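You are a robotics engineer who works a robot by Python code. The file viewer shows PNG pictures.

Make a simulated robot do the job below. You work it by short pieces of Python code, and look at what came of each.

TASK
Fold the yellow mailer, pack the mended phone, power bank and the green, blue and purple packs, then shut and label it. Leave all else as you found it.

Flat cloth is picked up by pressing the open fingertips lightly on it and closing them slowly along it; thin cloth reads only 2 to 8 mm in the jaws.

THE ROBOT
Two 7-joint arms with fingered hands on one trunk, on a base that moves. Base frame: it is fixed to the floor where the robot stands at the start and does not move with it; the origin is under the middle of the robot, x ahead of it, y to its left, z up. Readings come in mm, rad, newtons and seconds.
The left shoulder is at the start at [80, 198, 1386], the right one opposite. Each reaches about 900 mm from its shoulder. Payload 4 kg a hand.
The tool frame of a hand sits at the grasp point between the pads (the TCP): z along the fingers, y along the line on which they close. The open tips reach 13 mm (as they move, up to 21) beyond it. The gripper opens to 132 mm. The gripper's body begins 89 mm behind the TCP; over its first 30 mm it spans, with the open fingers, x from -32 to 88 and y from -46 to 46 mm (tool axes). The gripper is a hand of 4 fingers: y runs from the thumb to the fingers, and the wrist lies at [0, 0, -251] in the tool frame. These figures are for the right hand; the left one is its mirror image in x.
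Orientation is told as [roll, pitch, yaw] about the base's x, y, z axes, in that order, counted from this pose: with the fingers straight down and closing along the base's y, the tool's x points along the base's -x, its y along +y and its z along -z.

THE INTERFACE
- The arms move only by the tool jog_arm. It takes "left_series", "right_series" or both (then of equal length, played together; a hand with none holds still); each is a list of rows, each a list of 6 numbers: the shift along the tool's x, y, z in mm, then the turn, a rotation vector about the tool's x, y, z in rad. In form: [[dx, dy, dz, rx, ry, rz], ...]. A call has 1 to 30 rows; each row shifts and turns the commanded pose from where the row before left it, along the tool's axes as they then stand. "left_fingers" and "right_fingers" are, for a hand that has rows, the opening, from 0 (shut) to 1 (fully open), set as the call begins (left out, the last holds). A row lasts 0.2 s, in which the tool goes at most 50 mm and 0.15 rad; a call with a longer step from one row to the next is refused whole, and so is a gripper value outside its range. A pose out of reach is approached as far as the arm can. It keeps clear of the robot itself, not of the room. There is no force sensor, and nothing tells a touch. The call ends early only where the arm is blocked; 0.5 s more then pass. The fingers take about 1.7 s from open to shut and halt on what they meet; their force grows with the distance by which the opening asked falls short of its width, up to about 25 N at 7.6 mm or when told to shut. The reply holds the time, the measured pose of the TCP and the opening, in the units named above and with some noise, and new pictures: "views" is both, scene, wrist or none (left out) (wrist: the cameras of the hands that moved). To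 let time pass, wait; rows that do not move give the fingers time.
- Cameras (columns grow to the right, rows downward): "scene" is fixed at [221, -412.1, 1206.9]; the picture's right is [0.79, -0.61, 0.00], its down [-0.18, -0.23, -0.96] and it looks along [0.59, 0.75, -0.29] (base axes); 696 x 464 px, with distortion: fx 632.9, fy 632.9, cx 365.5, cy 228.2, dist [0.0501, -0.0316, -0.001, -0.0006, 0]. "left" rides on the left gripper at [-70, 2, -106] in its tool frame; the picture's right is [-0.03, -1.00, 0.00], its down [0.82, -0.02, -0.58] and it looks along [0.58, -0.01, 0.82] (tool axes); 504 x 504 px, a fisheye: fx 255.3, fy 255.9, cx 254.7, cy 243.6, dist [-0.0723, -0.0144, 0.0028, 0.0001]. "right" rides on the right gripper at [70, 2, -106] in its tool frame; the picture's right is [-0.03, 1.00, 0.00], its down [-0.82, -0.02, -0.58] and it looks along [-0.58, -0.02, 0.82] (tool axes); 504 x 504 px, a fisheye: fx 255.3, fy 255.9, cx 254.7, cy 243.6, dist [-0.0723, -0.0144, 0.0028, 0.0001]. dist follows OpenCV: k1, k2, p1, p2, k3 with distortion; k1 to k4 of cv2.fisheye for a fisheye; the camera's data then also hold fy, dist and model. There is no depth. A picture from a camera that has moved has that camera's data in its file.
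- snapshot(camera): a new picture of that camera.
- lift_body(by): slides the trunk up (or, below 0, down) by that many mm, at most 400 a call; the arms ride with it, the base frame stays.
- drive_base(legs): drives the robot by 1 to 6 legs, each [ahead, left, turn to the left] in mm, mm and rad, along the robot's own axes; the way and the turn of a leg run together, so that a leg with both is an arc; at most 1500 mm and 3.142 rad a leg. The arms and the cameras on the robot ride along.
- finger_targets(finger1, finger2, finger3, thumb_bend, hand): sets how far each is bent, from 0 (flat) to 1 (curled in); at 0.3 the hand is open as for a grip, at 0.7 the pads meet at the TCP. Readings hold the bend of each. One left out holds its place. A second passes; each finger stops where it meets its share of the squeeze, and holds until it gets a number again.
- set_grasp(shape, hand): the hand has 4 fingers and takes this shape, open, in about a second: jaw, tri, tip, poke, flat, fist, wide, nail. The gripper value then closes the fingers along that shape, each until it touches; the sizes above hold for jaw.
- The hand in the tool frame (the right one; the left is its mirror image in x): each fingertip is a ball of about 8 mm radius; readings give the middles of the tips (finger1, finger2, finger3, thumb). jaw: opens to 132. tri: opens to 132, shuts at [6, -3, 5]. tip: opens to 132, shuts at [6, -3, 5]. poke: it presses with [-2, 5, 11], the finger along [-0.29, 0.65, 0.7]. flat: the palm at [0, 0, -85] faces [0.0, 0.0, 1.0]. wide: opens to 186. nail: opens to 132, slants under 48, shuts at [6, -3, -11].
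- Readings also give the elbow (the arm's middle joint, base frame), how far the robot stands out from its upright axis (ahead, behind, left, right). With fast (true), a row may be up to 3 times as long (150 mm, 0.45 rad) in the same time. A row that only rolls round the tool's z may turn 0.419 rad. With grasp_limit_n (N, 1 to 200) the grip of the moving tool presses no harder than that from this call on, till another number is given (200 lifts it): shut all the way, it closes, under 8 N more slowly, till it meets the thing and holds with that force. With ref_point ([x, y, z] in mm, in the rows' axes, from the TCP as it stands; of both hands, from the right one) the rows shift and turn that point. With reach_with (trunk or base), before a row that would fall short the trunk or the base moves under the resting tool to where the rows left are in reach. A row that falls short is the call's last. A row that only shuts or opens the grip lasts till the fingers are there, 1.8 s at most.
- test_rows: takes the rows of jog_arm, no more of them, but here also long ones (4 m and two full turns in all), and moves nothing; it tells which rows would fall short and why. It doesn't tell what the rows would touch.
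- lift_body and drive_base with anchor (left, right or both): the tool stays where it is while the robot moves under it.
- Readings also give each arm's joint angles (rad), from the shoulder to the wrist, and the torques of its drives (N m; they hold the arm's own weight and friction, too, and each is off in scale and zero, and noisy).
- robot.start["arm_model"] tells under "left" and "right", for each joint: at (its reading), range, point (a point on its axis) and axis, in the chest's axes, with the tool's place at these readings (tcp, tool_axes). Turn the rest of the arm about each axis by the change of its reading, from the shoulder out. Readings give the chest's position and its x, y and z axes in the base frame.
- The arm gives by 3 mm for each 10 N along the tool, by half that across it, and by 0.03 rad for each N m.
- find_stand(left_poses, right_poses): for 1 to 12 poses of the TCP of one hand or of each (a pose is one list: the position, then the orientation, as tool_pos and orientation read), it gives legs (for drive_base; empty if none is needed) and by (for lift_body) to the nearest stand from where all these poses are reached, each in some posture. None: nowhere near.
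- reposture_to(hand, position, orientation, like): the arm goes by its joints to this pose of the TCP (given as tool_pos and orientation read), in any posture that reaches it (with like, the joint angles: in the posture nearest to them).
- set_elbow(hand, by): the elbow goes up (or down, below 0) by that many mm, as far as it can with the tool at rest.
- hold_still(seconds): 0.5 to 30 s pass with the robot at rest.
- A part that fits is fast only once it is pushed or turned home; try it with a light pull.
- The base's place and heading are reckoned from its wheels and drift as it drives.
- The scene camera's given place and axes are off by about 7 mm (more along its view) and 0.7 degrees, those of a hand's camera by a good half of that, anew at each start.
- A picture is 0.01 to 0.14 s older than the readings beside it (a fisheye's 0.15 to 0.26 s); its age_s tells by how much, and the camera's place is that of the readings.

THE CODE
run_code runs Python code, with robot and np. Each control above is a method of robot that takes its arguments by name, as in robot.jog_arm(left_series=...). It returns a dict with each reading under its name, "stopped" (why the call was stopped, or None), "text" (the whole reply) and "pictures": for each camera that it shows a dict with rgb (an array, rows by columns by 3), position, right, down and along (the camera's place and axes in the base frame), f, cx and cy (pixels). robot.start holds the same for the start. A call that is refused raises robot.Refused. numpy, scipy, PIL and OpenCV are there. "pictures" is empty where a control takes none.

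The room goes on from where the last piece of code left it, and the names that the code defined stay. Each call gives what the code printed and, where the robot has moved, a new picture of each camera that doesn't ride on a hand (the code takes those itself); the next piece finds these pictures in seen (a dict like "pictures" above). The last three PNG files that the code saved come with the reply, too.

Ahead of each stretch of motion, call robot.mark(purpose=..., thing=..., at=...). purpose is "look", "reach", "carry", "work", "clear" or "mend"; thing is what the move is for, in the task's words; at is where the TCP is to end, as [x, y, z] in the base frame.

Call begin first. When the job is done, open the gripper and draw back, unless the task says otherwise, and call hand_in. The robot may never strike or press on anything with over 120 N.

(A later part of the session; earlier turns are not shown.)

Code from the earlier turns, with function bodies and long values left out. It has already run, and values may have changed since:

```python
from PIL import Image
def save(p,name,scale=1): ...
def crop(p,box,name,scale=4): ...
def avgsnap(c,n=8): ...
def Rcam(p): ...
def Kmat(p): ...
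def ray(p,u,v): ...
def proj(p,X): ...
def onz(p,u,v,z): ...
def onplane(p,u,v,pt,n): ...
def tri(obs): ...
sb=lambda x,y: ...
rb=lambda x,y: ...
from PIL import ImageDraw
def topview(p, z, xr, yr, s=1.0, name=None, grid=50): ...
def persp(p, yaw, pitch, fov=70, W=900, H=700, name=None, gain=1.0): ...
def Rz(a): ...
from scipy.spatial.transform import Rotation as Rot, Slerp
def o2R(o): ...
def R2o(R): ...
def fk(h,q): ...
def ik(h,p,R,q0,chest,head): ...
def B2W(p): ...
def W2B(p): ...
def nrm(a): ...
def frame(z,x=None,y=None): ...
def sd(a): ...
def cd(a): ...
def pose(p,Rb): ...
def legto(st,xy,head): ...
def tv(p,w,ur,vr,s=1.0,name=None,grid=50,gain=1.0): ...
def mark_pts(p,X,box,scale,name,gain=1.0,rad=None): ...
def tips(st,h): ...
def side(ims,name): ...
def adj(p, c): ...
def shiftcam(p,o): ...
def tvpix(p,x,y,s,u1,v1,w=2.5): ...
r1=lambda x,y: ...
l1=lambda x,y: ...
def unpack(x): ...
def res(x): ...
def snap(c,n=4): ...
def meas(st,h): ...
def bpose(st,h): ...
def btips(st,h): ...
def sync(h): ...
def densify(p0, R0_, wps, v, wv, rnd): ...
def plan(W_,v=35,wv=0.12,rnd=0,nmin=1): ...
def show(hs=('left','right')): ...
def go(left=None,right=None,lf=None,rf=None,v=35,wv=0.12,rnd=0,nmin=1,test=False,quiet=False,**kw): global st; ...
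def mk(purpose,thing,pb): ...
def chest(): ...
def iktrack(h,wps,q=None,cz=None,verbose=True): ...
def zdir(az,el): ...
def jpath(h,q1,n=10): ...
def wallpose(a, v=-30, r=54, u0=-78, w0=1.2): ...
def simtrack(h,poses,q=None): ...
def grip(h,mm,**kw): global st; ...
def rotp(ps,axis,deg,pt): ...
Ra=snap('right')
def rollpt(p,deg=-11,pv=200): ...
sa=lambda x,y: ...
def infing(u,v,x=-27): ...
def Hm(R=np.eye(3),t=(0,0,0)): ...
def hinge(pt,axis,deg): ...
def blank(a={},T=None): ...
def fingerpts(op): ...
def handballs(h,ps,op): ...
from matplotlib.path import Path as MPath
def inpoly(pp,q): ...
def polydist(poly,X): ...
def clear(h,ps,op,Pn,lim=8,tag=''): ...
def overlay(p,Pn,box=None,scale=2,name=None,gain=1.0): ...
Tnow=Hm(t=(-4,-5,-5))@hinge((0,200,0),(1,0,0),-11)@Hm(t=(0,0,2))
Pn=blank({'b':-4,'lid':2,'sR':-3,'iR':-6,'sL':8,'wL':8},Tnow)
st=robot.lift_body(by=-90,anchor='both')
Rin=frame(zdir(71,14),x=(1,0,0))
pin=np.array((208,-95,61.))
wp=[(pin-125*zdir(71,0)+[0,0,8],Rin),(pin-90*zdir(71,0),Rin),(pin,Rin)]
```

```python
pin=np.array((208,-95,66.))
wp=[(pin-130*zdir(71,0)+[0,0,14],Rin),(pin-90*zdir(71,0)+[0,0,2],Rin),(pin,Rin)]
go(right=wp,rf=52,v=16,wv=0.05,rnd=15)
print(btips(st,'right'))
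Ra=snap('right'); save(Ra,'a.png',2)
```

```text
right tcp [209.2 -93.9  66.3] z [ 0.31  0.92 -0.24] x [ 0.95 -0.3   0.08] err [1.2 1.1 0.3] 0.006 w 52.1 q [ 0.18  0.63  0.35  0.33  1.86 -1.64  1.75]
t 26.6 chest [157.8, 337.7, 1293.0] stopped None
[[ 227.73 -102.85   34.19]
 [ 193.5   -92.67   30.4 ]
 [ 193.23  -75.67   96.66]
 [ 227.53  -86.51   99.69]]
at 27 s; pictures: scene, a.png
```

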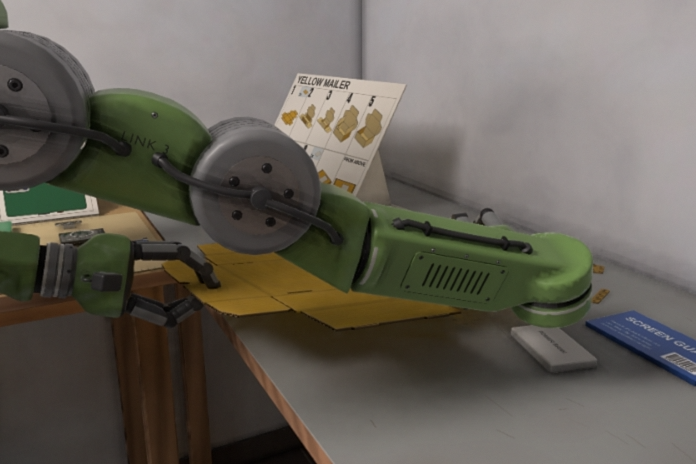

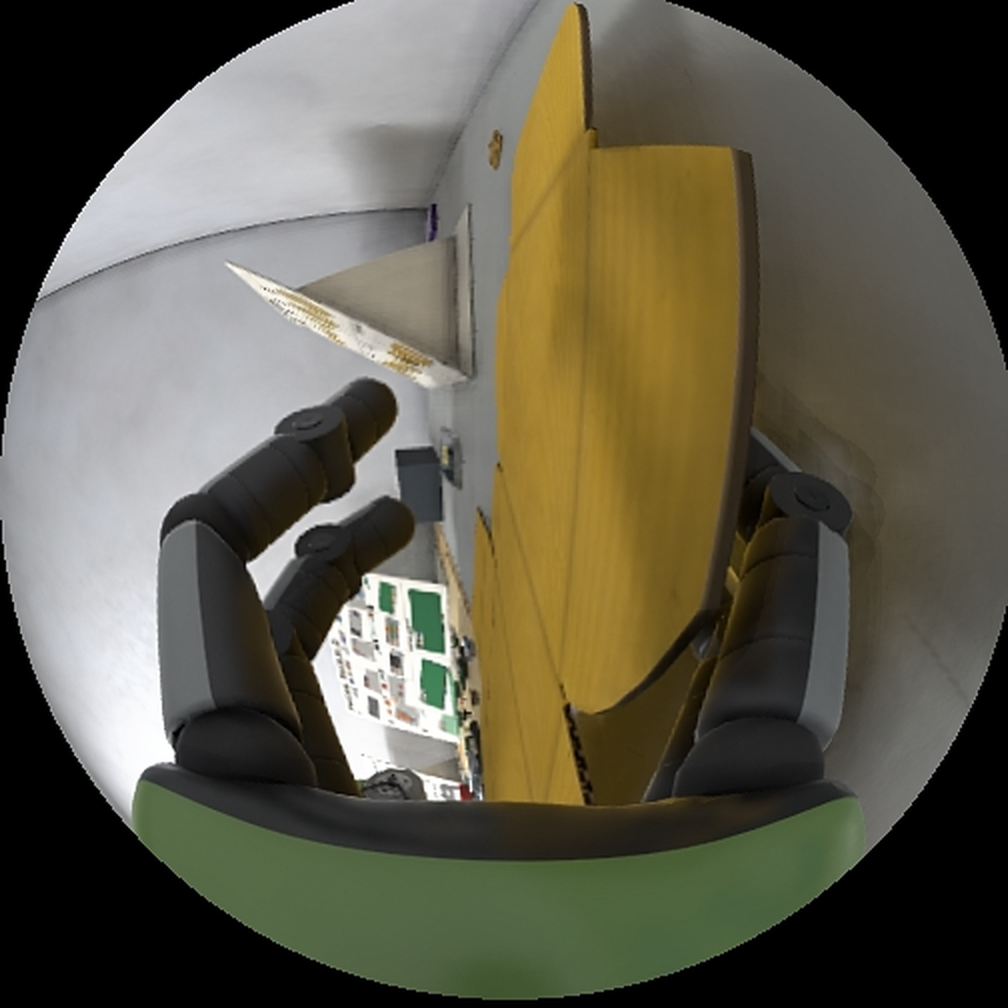

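```python
def tippose(tip,Rb,loc):  # pose that puts tool-frame point loc at tip
    return np.array(tip,float)-Rb@np.array(loc,float),Rb
Rh=frame(zdir(0,48),x=(0,1,0))
hold0=tippose((-30,-30,30),Rh,(0,74,5)); hold1=tippose((-30,-30,8),Rh,(0,74,5))
Pn=blank({'b':17})
a0=wallpose(15)
for t in np.linspace(0,1,5):
    Rm=Slerp([0,1],Rot.from_matrix([a0[1],Rh]))(t).as_matrix()
    clear('left',(np.array(a0[0])*(1-t)+hold0[0]*t,Rm),60+72*min(1,t*1.5),Pn,14)
clear('left',hold1,132,Pn,14)
for b in (100,110,120,130,140): clear('left',hold1,132,blank({'b':b}),10,b)
iktrack('left',[a0,hold0,hold1]);
```

```text
left [-130.  -30.   15.] 
 left [-120.  -30.    7.] 
 left [-109.  -30.   -0.] 
 left [-99. -30.  -8.] 
 left [-88. -30. -16.] f:prox-y+x:2
 left [-88. -30. -38.] base:tip+y+x:-2 f:prox-y+x:8 TABLE:tip+y+x:0
100 left [-88. -30. -38.] base:tip+y+x:-2 f:prox-y+x:8 TABLE:tip+y+x:0
110 left [-88. -30. -38.] base:tip+y+x:-2 f:prox-y+x:8 TABLE:tip+y+x:0
120 left [-88. -30. -38.] base:tip+y+x:-2 f:prox-y+x:8 TABLE:tip+y+x:0
130 left [-88. -30. -38.] base:tip+y+x:-2 f:prox-y+x:8 TABLE:tip+y+x:0
140 left [-88. -30. -38.] base:tip+y+x:-2 f:prox-y+x:8 TABLE:tip+y+x:0
left [-130.  -30.   15.] [-1.42 -0.65  0.46  1.7  -0.8  -1.69  2.12] 0.0 0.0 elbow [-418.  268.  138.] wrist [-373.  -30.   80.]
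left [-88. -30. -16.] [-0.94 -0.61  0.63  1.78 -0.11 -1.61  1.42] 0.0 0.0 elbow [-437.  216.  139.] wrist [-257.  -30.  171.]
left [-88. -30. -38.] [-0.94 -0.6   0.59  1.74 -0.14 -1.54  1.43] 0.0 0.0 elbow [-438.  218.  136.] wrist [-257.  -30.  149.]
at 27 s; pictures: none, as the robot has not moved
```

```python
mk('work','yellow mailer',wallpose(15)[0])
a1=(np.array(a0[0])+[0,0,-2],a0[1])
go(left=[rotp(a0,(1,0,0),-5,(0,230,0)),a1],v=14,wv=0.06)
hold0=tippose((-33,-30,22),Rh,(0,74,5)); hold1=tippose((-32,-30,7),Rh,(0,74,5))
mk('reach','yellow mailer base',hold1[0])
go(left=[(a1[0]+[0,0,-1],a1[1])],lf=132,nmin=2,quiet=True)
go(left=[hold0,hold1],v=10,wv=0.09,rnd=8)
print(btips(st,'left'),st['left_fingertips'],st['left_joint torques'])
La=snap('left'); Ra=snap('right'); save(La,'a.png',2); save(Ra,'b.png',2)
```

```text
left tcp [-131.8  -28.3   13.3] z [ 0.97  0.   -0.26] x [-0.  1. -0.] err [-1.7  1.7  0.1] 0.004 w 10.1 q [-1.42 -0.65  0.46  1.69 -0.8  -1.7   2.13]
t 28.2 chest [157.8, 337.7, 1293.0] stopped None
left tcp [-90.8 -29.3 -36.6] z [ 0.68  0.   -0.74] x [-0.  1. -0.] err [-0.5  0.7  2.2] 0.012 w 130.9 q [-0.95 -0.63  0.63  1.72 -0.16 -1.54  1.45]
t 33.0 chest [157.3, 337.6, 1293.0] stopped None
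[[ -31.25  -47.32   12.6 ]
 [ -32.12  -11.32   13.17]
 [-141.12  -11.27  -90.49]
 [-141.98  -47.27  -90.21]] [[-18.2, 77.1, 4.2], [17.8, 76.9, 3.2], [18.1, -73.5, 5.5], [-17.9, -74.0, 4.7]] [0.62, 1.8, 6.79, 4.59, -0.01, 0.22, -0.04]
at 33 s; pictures: scene, a.png, b.png
```

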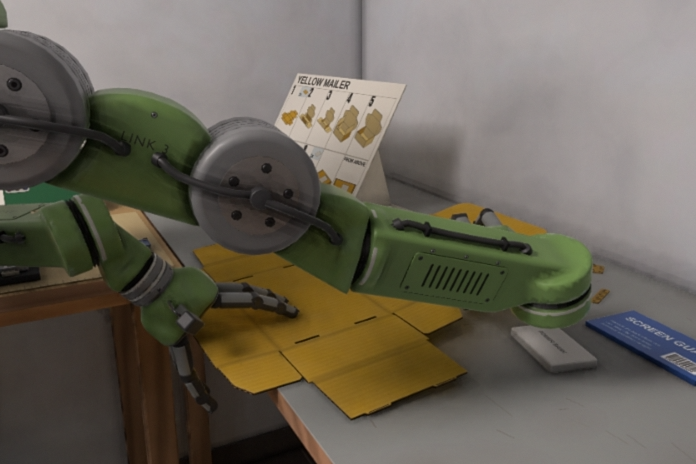

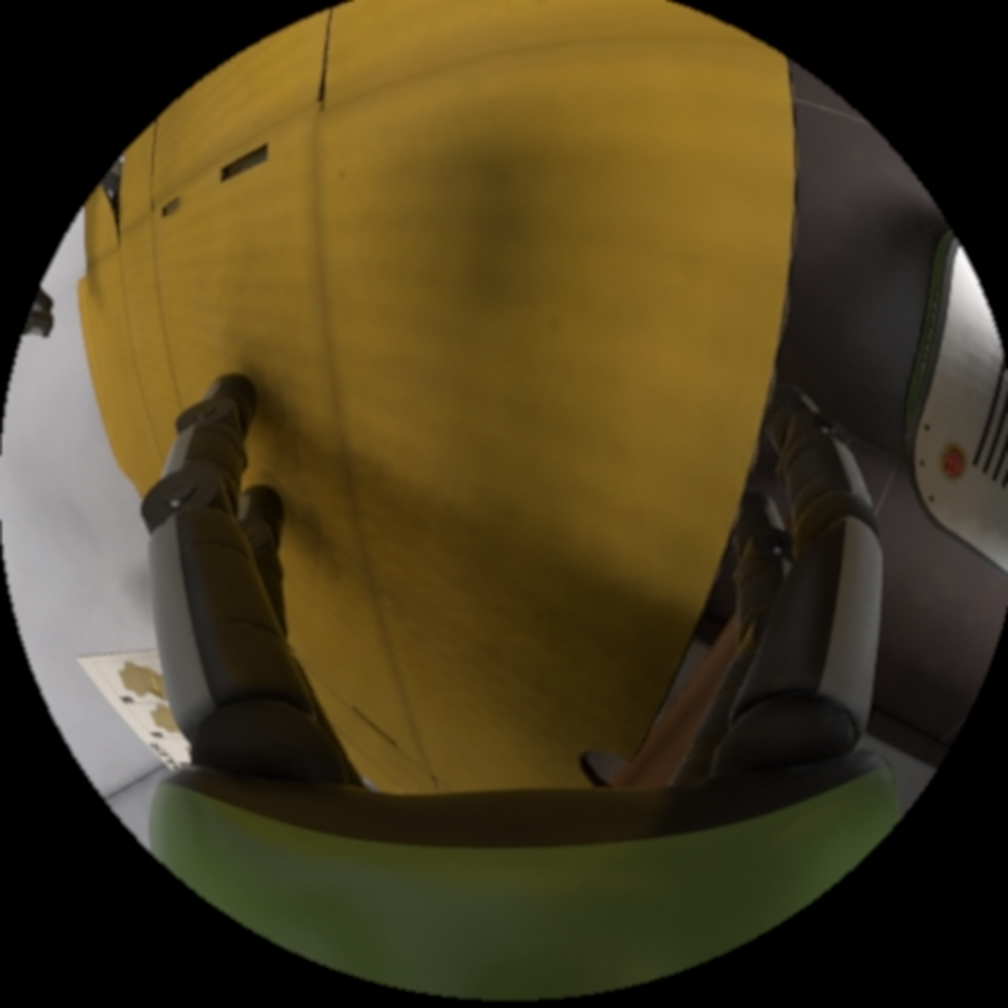

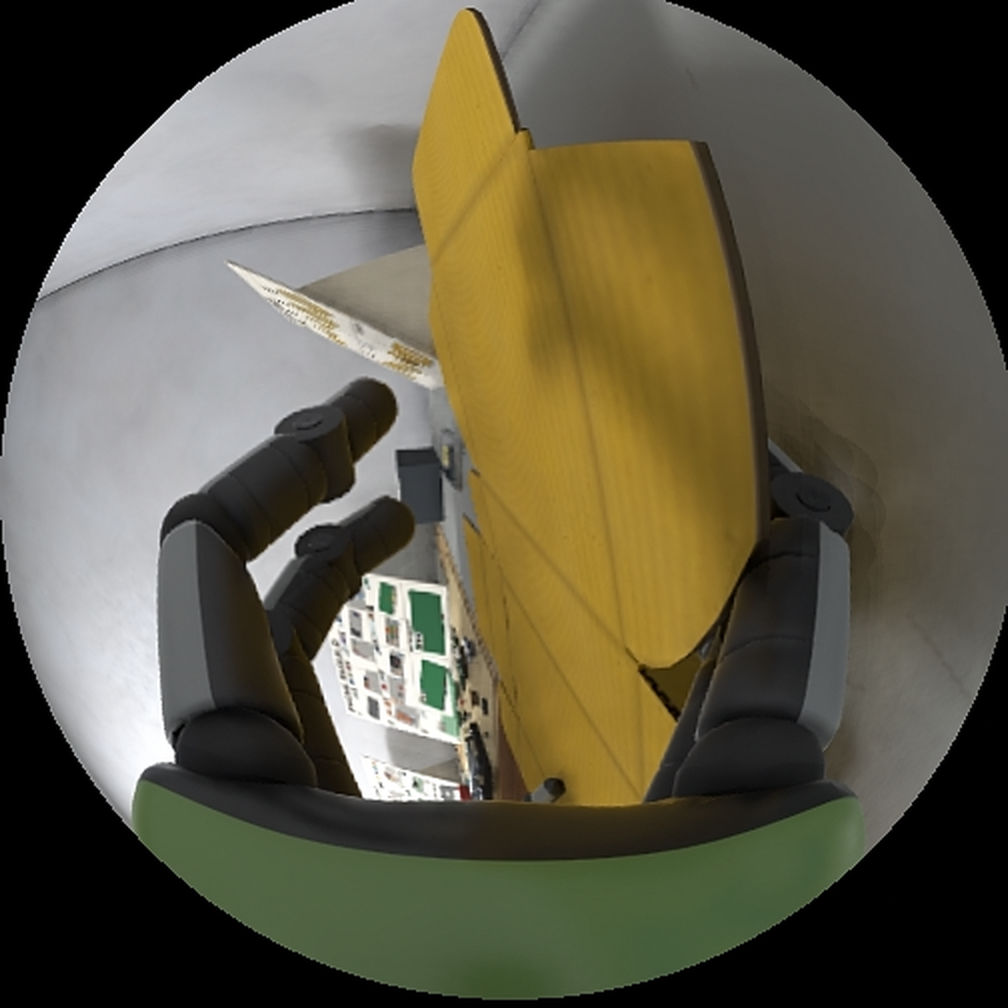

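```python
Sa=snap('scene')
def place(du=0,dv=0,dyaw=0,pitch=0,w=1.2): return Hm(Rz(np.radians(dyaw)),(du,dv,w))@hinge((-78,0,0),(0,-1,0),pitch)
Pn=blank({'b':20,'wR':0},place(2,0,0,0,2))
overlay(Sa,Pn,(160,200,560,440),3.5,'a.png',1.3); overlay(La,Pn,None,2,'b.png',1.3); overlay(Ra,Pn,None,2,'c.png',1.2)
```

```text
at 33 s; pictures: a.png, b.png, c.png
```

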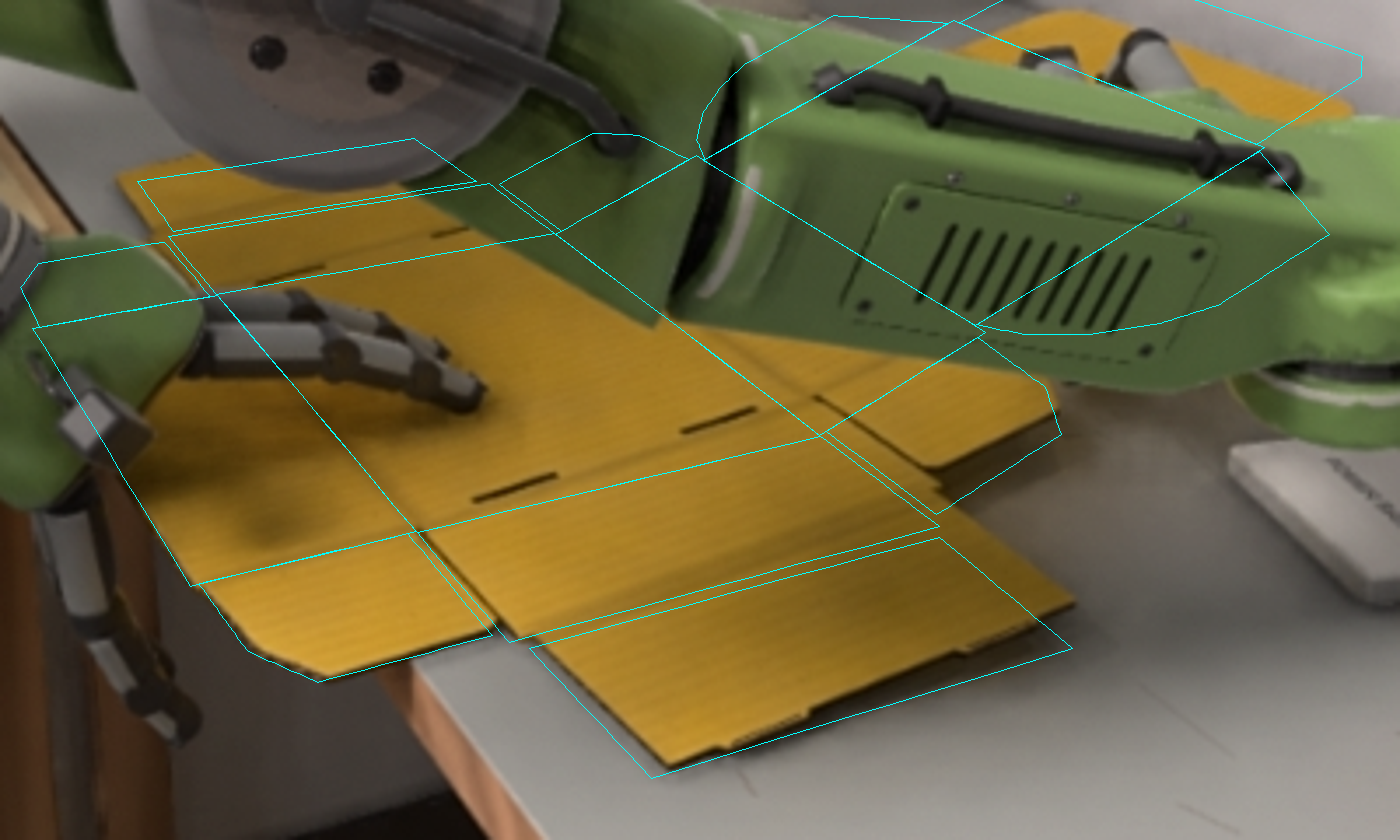

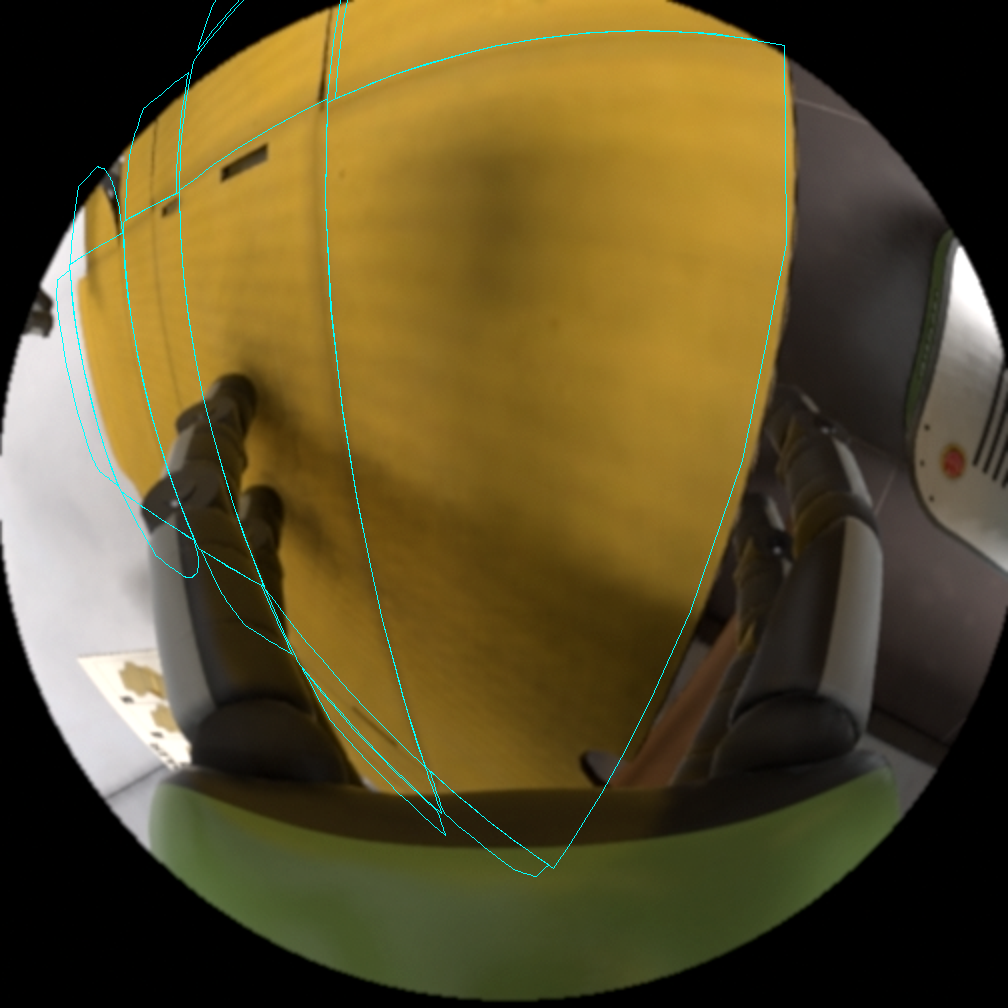

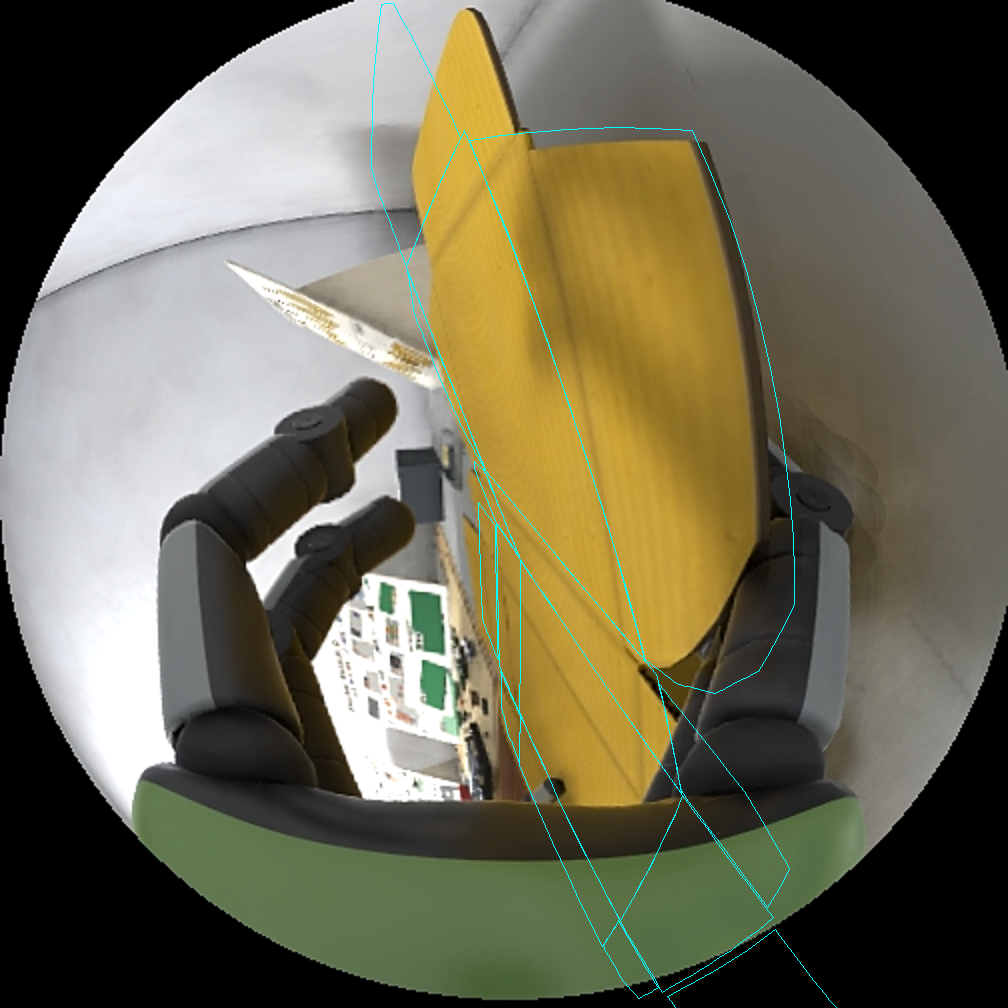

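```python
mk('work','yellow mailer base',hold1[0]+[0,0,-6])
hold2=(hold1[0]+[0,0,-6],hold1[1])
go(left=[hold2],nmin=2)
print(btips(st,'left'),st['left_fingertips'],st['left_joint torques'],st['right_joint torques'],st['right_fingertips'])
Sa=snap('scene'); Ra=snap('right'); La=snap('left')
Pn=blank({'b':20,'wR':0},place(3,0,1.2,0,1.5))
overlay(Sa,Pn,(160,200,560,440),3.5,'a.png',1.3); overlay(Ra,Pn,None,2,'c.png',1.2)
```

```text
left tcp [-90.6 -30.3 -39.5] z [ 0.69  0.   -0.73] x [-0.  1. -0.] err [-0.3 -0.3  5.3] 0.022 w 131.0 q [-0.96 -0.62  0.62  1.71 -0.19 -1.52  1.46]
t 33.9 chest [157.5, 337.8, 1292.1] stopped None
[[ -31.5   -48.18   10.31]
 [ -32.99  -11.88   10.63]
 [-140.45  -12.56  -93.91]
 [-141.2   -48.56  -93.6 ]] [[-18.2, 77.1, 4.2], [18.1, 76.4, 3.0], [18.1, -73.5, 5.5], [-17.9, -74.0, 4.7]] [-0.04, 0.66, 4.47, 2.29, 1.0, 0.38, -0.11] [-1.34, 19.94, 12.19, 7.96, 1.43, 0.21, 0.14] [[18.4, 35.2, 6.6], [-18.2, 35.4, 6.3], [-18.1, -34.1, 4.4], [18.0, -34.1, 4.4]]
at 34 s; pictures: scene, a.png, c.png
```

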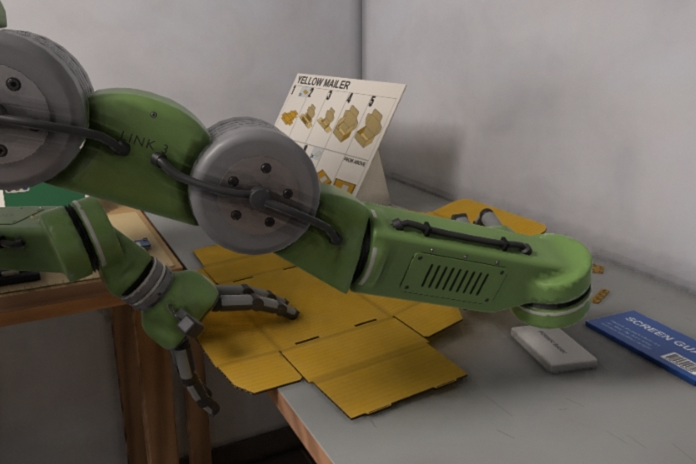

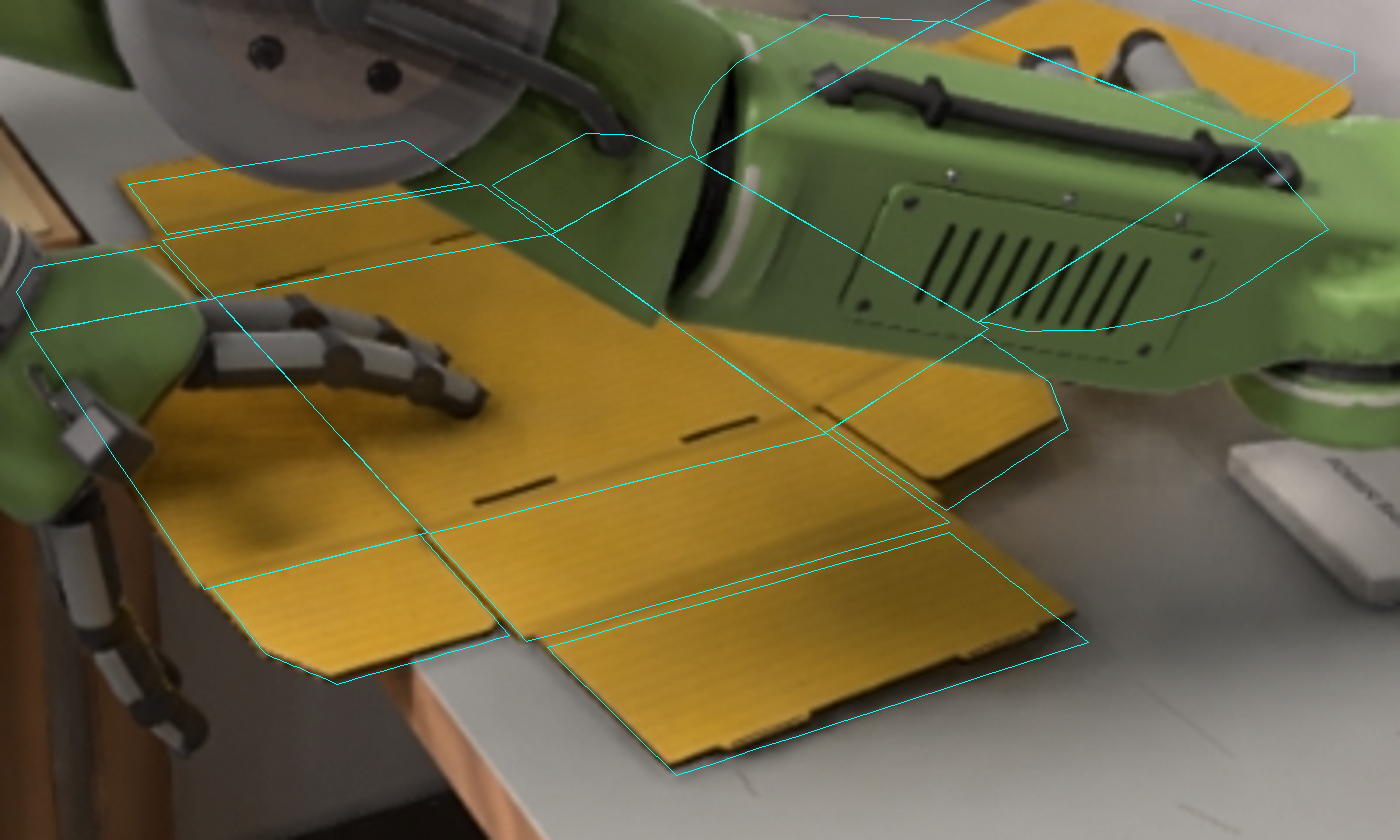

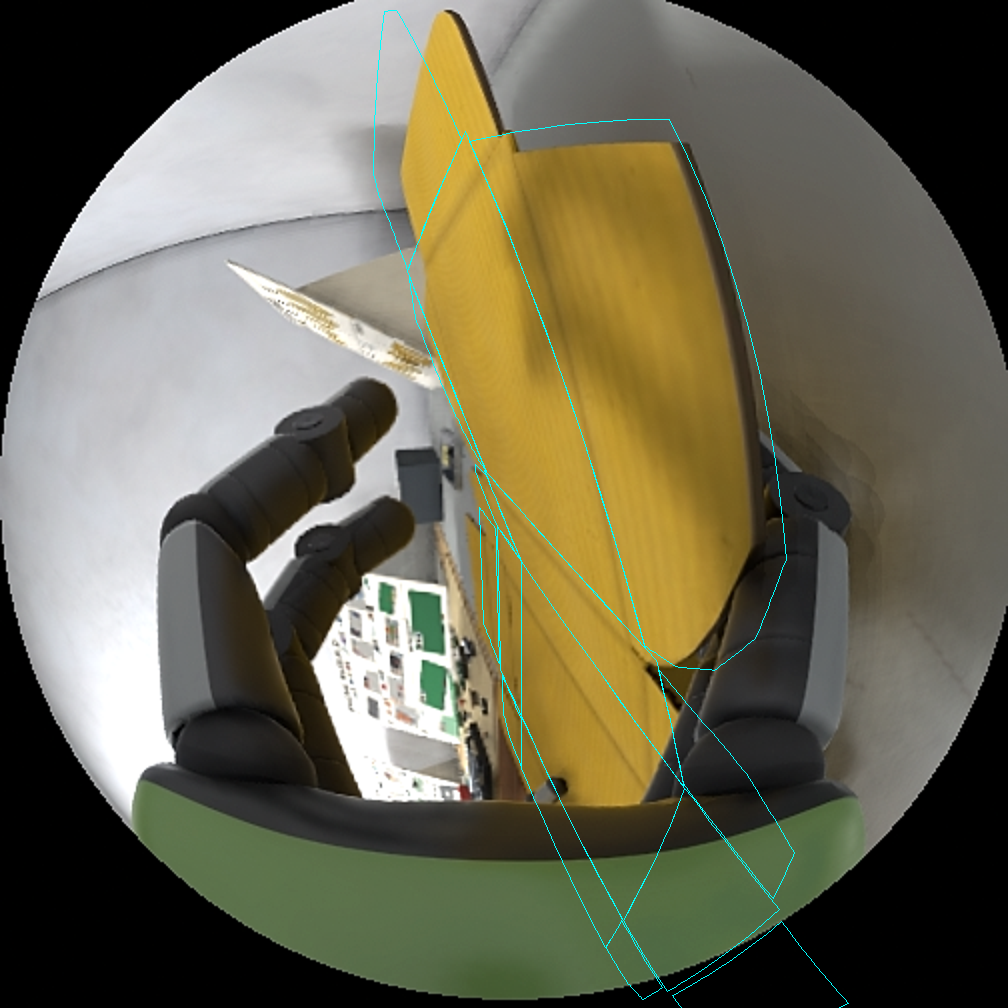

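```python
def lidpose(al,u0=80,w0=6):
    f=lambda v:np.interp(al,[15,45,75,100,130],v)
    rr=np.array([cd(al),0,sd(al)]); nn=np.array([-sd(al),0,cd(al)])
    zr,zn=f([.237,.12,-.05,-.15,-.25]),f([-.31,-.24,-.22,-.2,-.15])
    z=zr*rr+zn*nn+np.array([0,np.sqrt(1-zr*zr-zn*zn),0])
    return np.array([u0,f([-94,-97,-101,-103,-104]),w0])+rr*f([140,137,134,132,132])+nn*24,frame(z,x=rr+nn*f([-.15,0,0,0,0]))
for al in (15,30,45,60,75,90,105,120,130): clear('right',lidpose(al),52,blank({'b':al},place(2,0,0,0,5)),8,al)
iktrack('right',[lidpose(a) for a in (30,60,90,120,130)])
mk('work','yellow mailer back wall',lidpose(55)[0])
go(right=[lidpose(a) for a in range(25,56,5)],v=18,wv=0.12)
print(btips(st,'left'),st['left_joint torques'],st['right_joint torques'],st['right_fingertips']); show(['left'])
Sa=snap('scene'); Ra=snap('right'); La=snap('left')
Pn=blank({'b':55,'wR':0},place(2,0,0.6,0,1.5))
overlay(Sa,Pn,None,2,'a.png',1.3); overlay(Ra,Pn,None,2,'c.png',1.2);overlay(La,Pn,None,2,'b.png',1.2)
```

```text
15 right [209. -94.  65.] lid:dist+y-x:-2 wR:prox+y+x:-11
30 right [188. -96.  96.] lid:tip+y-x:-0 wR:prox+y+x:-9
45 right [160. -97. 120.] lid:tip+y+x:-0 wR:prox+y+x:-10
60 right [127. -99. 135.] lid:tip+y+x:0 wR:prox+y+x:-10
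75 right [  91. -101.  142.] lid:tip+y-x:1 wR:prox+y+x:-10
90 right [  56. -102.  139.] lid:tip+y-x:1 wR:prox+y+x:-9
105 right [  23. -103.  127.] lid:tip+y-x:1 wR:prox+y+x:-8
120 right [  -7. -104.  108.] lid:tip+y-x:1 wR:prox+y+x:-6
130 right [ -23. -104.   92.] lid:tip+y-x:1 wR:prox+y+x:-4
right [188. -96.  96.] [ 0.2   0.5   0.41  0.49  1.98 -1.75  1.46] 0.0 0.0 elbow [-174. -273.  220.] wrist [ 115. -333.  133.]
right [127. -99. 135.] [ 0.24  0.25  0.54  0.8   2.12 -1.95  1.16] 0.0 0.0 elbow [-224. -270.  186.] wrist [  73. -344.  157.]
right [  56. -102.  139.] [ 0.29 -0.03  0.62  1.14  2.16 -2.05  0.83] 0.0 0.0 elbow [-291. -259.  155.] wrist [   4. -347.  166.]
right [  -7. -104.  108.] [ 0.34 -0.24  0.57  1.37  2.17 -2.06  0.29] 0.0 0.0 elbow [-359. -241.  131.] wrist [ -70. -346.  135.]
right [ -23. -104.   92.] [ 0.36 -0.29  0.52  1.42  2.17 -2.04  0.07] 0.0 0.0 elbow [-379. -235.  126.] wrist [ -92. -344.  116.]
right tcp [138.7 -98.6 128.5] z [ 0.23  0.97 -0.08] x [ 0.56 -0.06  0.83] err [ 0.3 -0.2 -2.7] 0.003 w 51.7 q [ 0.23  0.29  0.54  0.72  2.11 -1.92  1.19]
t 36.2 chest [157.7, 337.8, 1292.1] stopped None
[[ -32.    -47.6    10.32]
 [ -32.5   -11.     10.99]
 [-138.59  -12.69  -91.91]
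 [-139.28  -48.69  -91.5 ]] [-0.91, -2.39, 2.23, 0.84, 2.31, 0.31, -0.17] [-1.02, 17.16, 11.96, 8.02, 1.72, 0.46, 0.07] [[18.9, 33.4, 4.9], [-17.9, 32.8, 5.8], [-18.1, -34.1, 4.4], [18.0, -34.1, 4.4]]
left tcp [-89.2 -30.2 -37. ] z [ 0.69  0.   -0.72] x [-0.01  1.   -0.  ] err [ 1.1 -0.2  7.8] 0.032 w 130.6 q [-0.96 -0.62  0.62  1.71 -0.19 -1.52  1.46]
t 36.2 chest [157.7, 337.8, 1292.1] stopped None
at 36 s; pictures: scene, a.png, c.png, b.png
```

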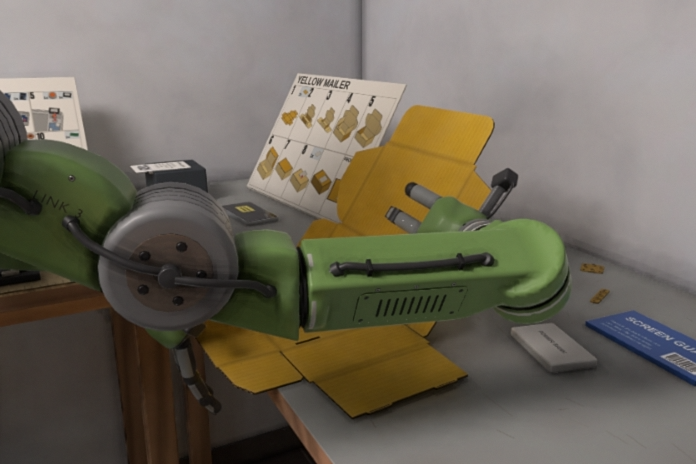

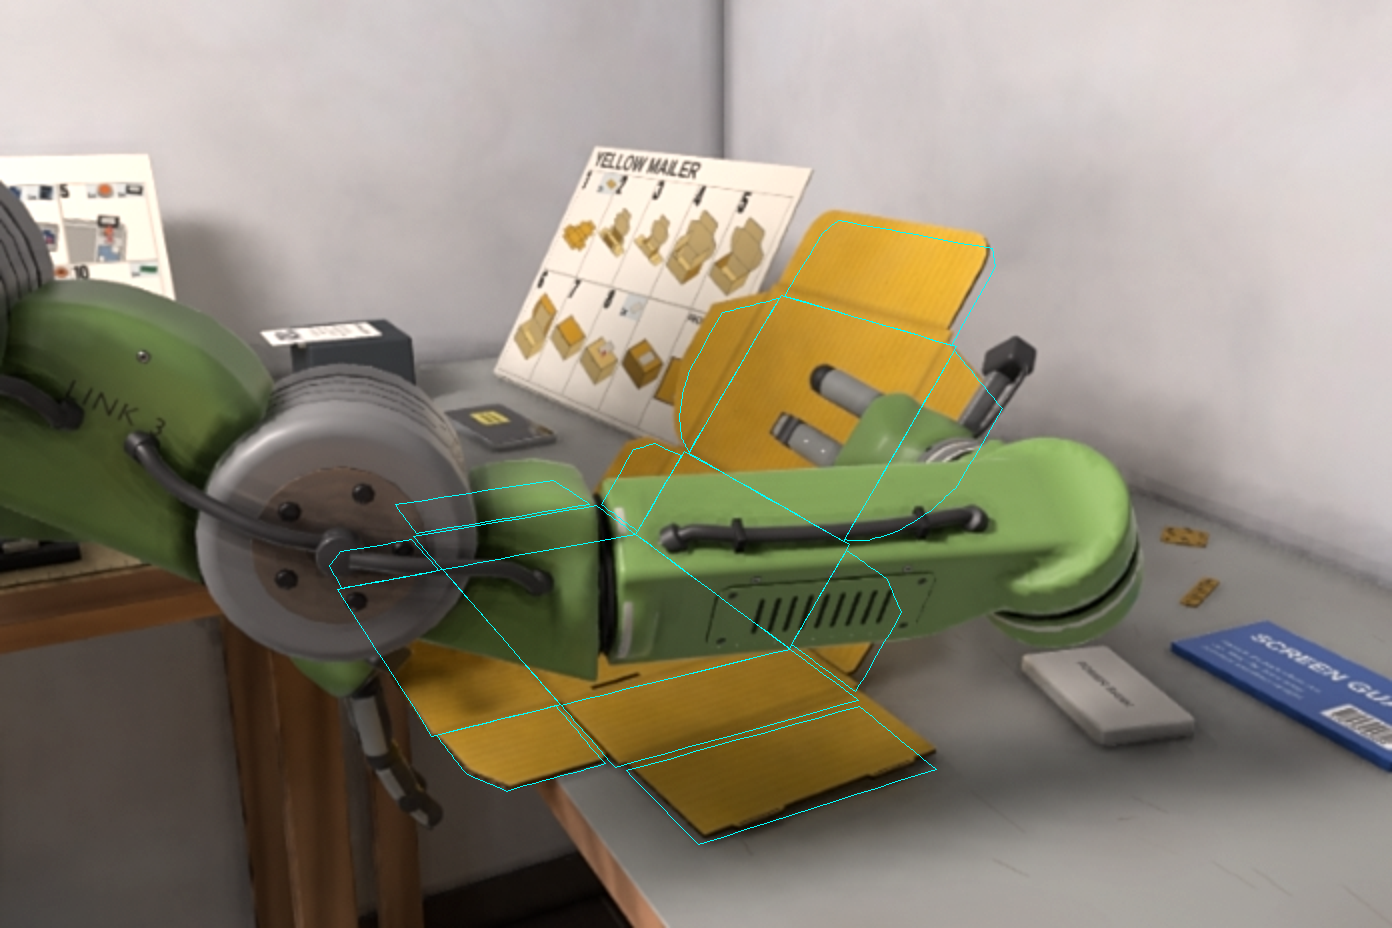

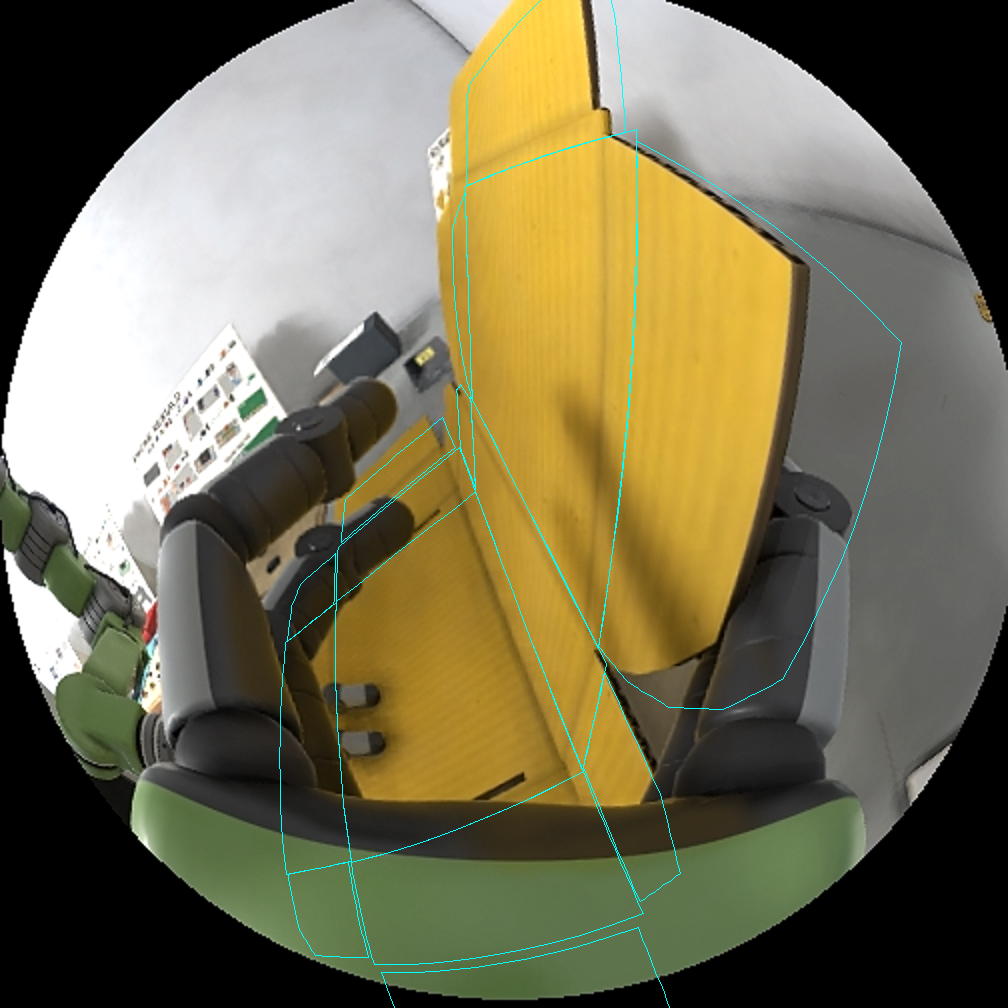

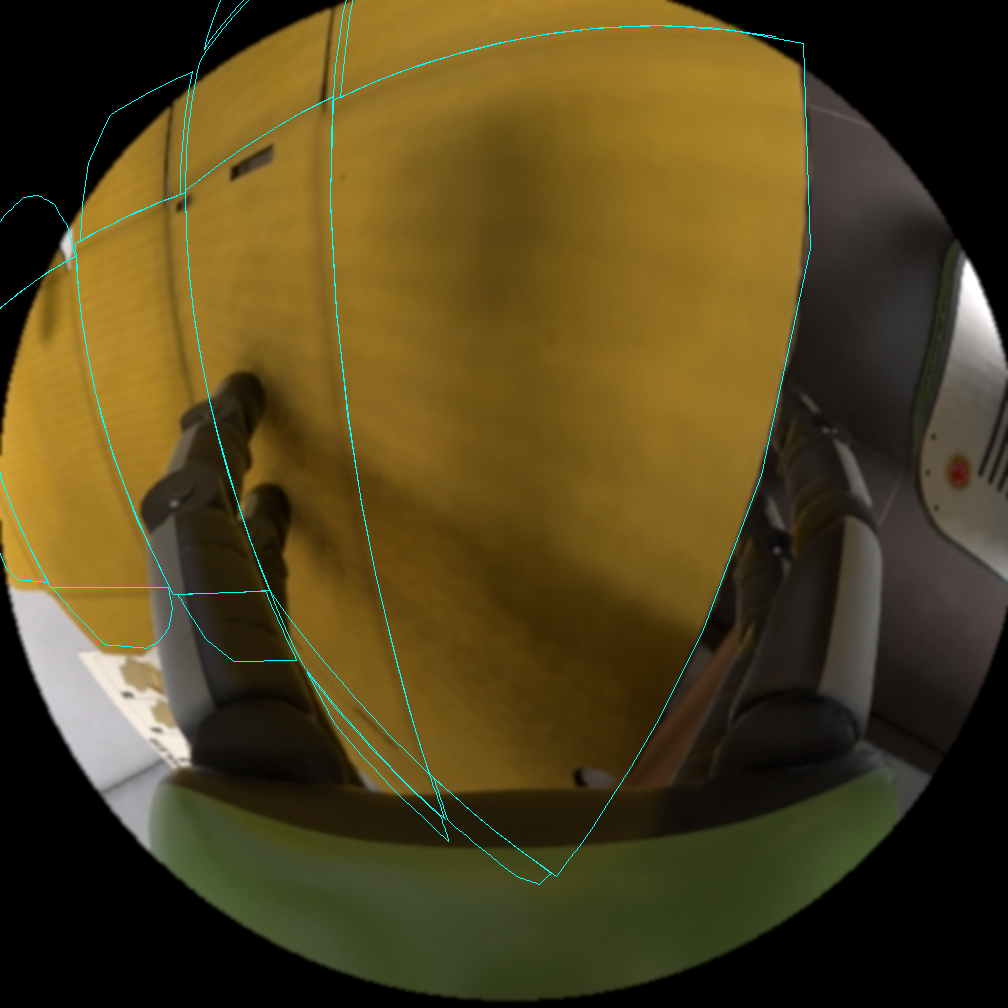

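```python
mk('work','yellow mailer back wall',lidpose(122)[0])
go(right=[lidpose(a) for a in list(range(60,121,5))+[122]],v=20,wv=0.14)
print(btips(st,'left'),st['left_joint torques'],st['right_joint torques'],st['right_fingertips']); show(['left'])
Sa=snap('scene'); Ra=snap('right'); La=snap('left')
Pn=blank({'b':122,'wR':0},place(2,0,0.6,0,1.5))
overlay(Sa,Pn,None,2,'a.png',1.3); overlay(Ra,Pn,None,2,'c.png',1.2);overlay(La,Pn,None,2,'b.png',1.2)
```

```text
right tcp [ -11.  -105.4  105.5] z [ 0.25  0.96 -0.1 ] x [-0.49  0.22  0.84] err [-0.7 -1.7  0.3] 0.007 w 52.0 q [ 0.34 -0.27  0.61  1.33  2.17 -2.05  0.23]
t 38.6 chest [156.5, 338.5, 1293.6] stopped None
[[ -32.29  -49.16    8.5 ]
 [ -30.93  -12.35    9.65]
 [-138.63  -13.42  -92.29]
 [-139.38  -49.42  -91.91]] [-0.43, -1.77, 3.12, 1.29, 1.68, 0.06, -0.11] [-1.43, 7.81, 7.95, 7.08, 0.92, 0.11, 0.15] [[18.9, 33.4, 4.9], [-18.7, 33.6, 5.1], [-18.1, -34.1, 4.4], [18.0, -34.1, 4.4]]
left tcp [-89.1 -31.1 -37.6] z [ 0.69  0.   -0.72] x [-0.  1. -0.] err [ 1.3 -1.1  7.2] 0.028 w 130.3 q [-0.95 -0.62  0.62  1.71 -0.19 -1.52  1.46]
t 38.6 chest [156.5, 338.5, 1293.6] stopped None
at 39 s; pictures: scene, a.png, c.png, b.png
```

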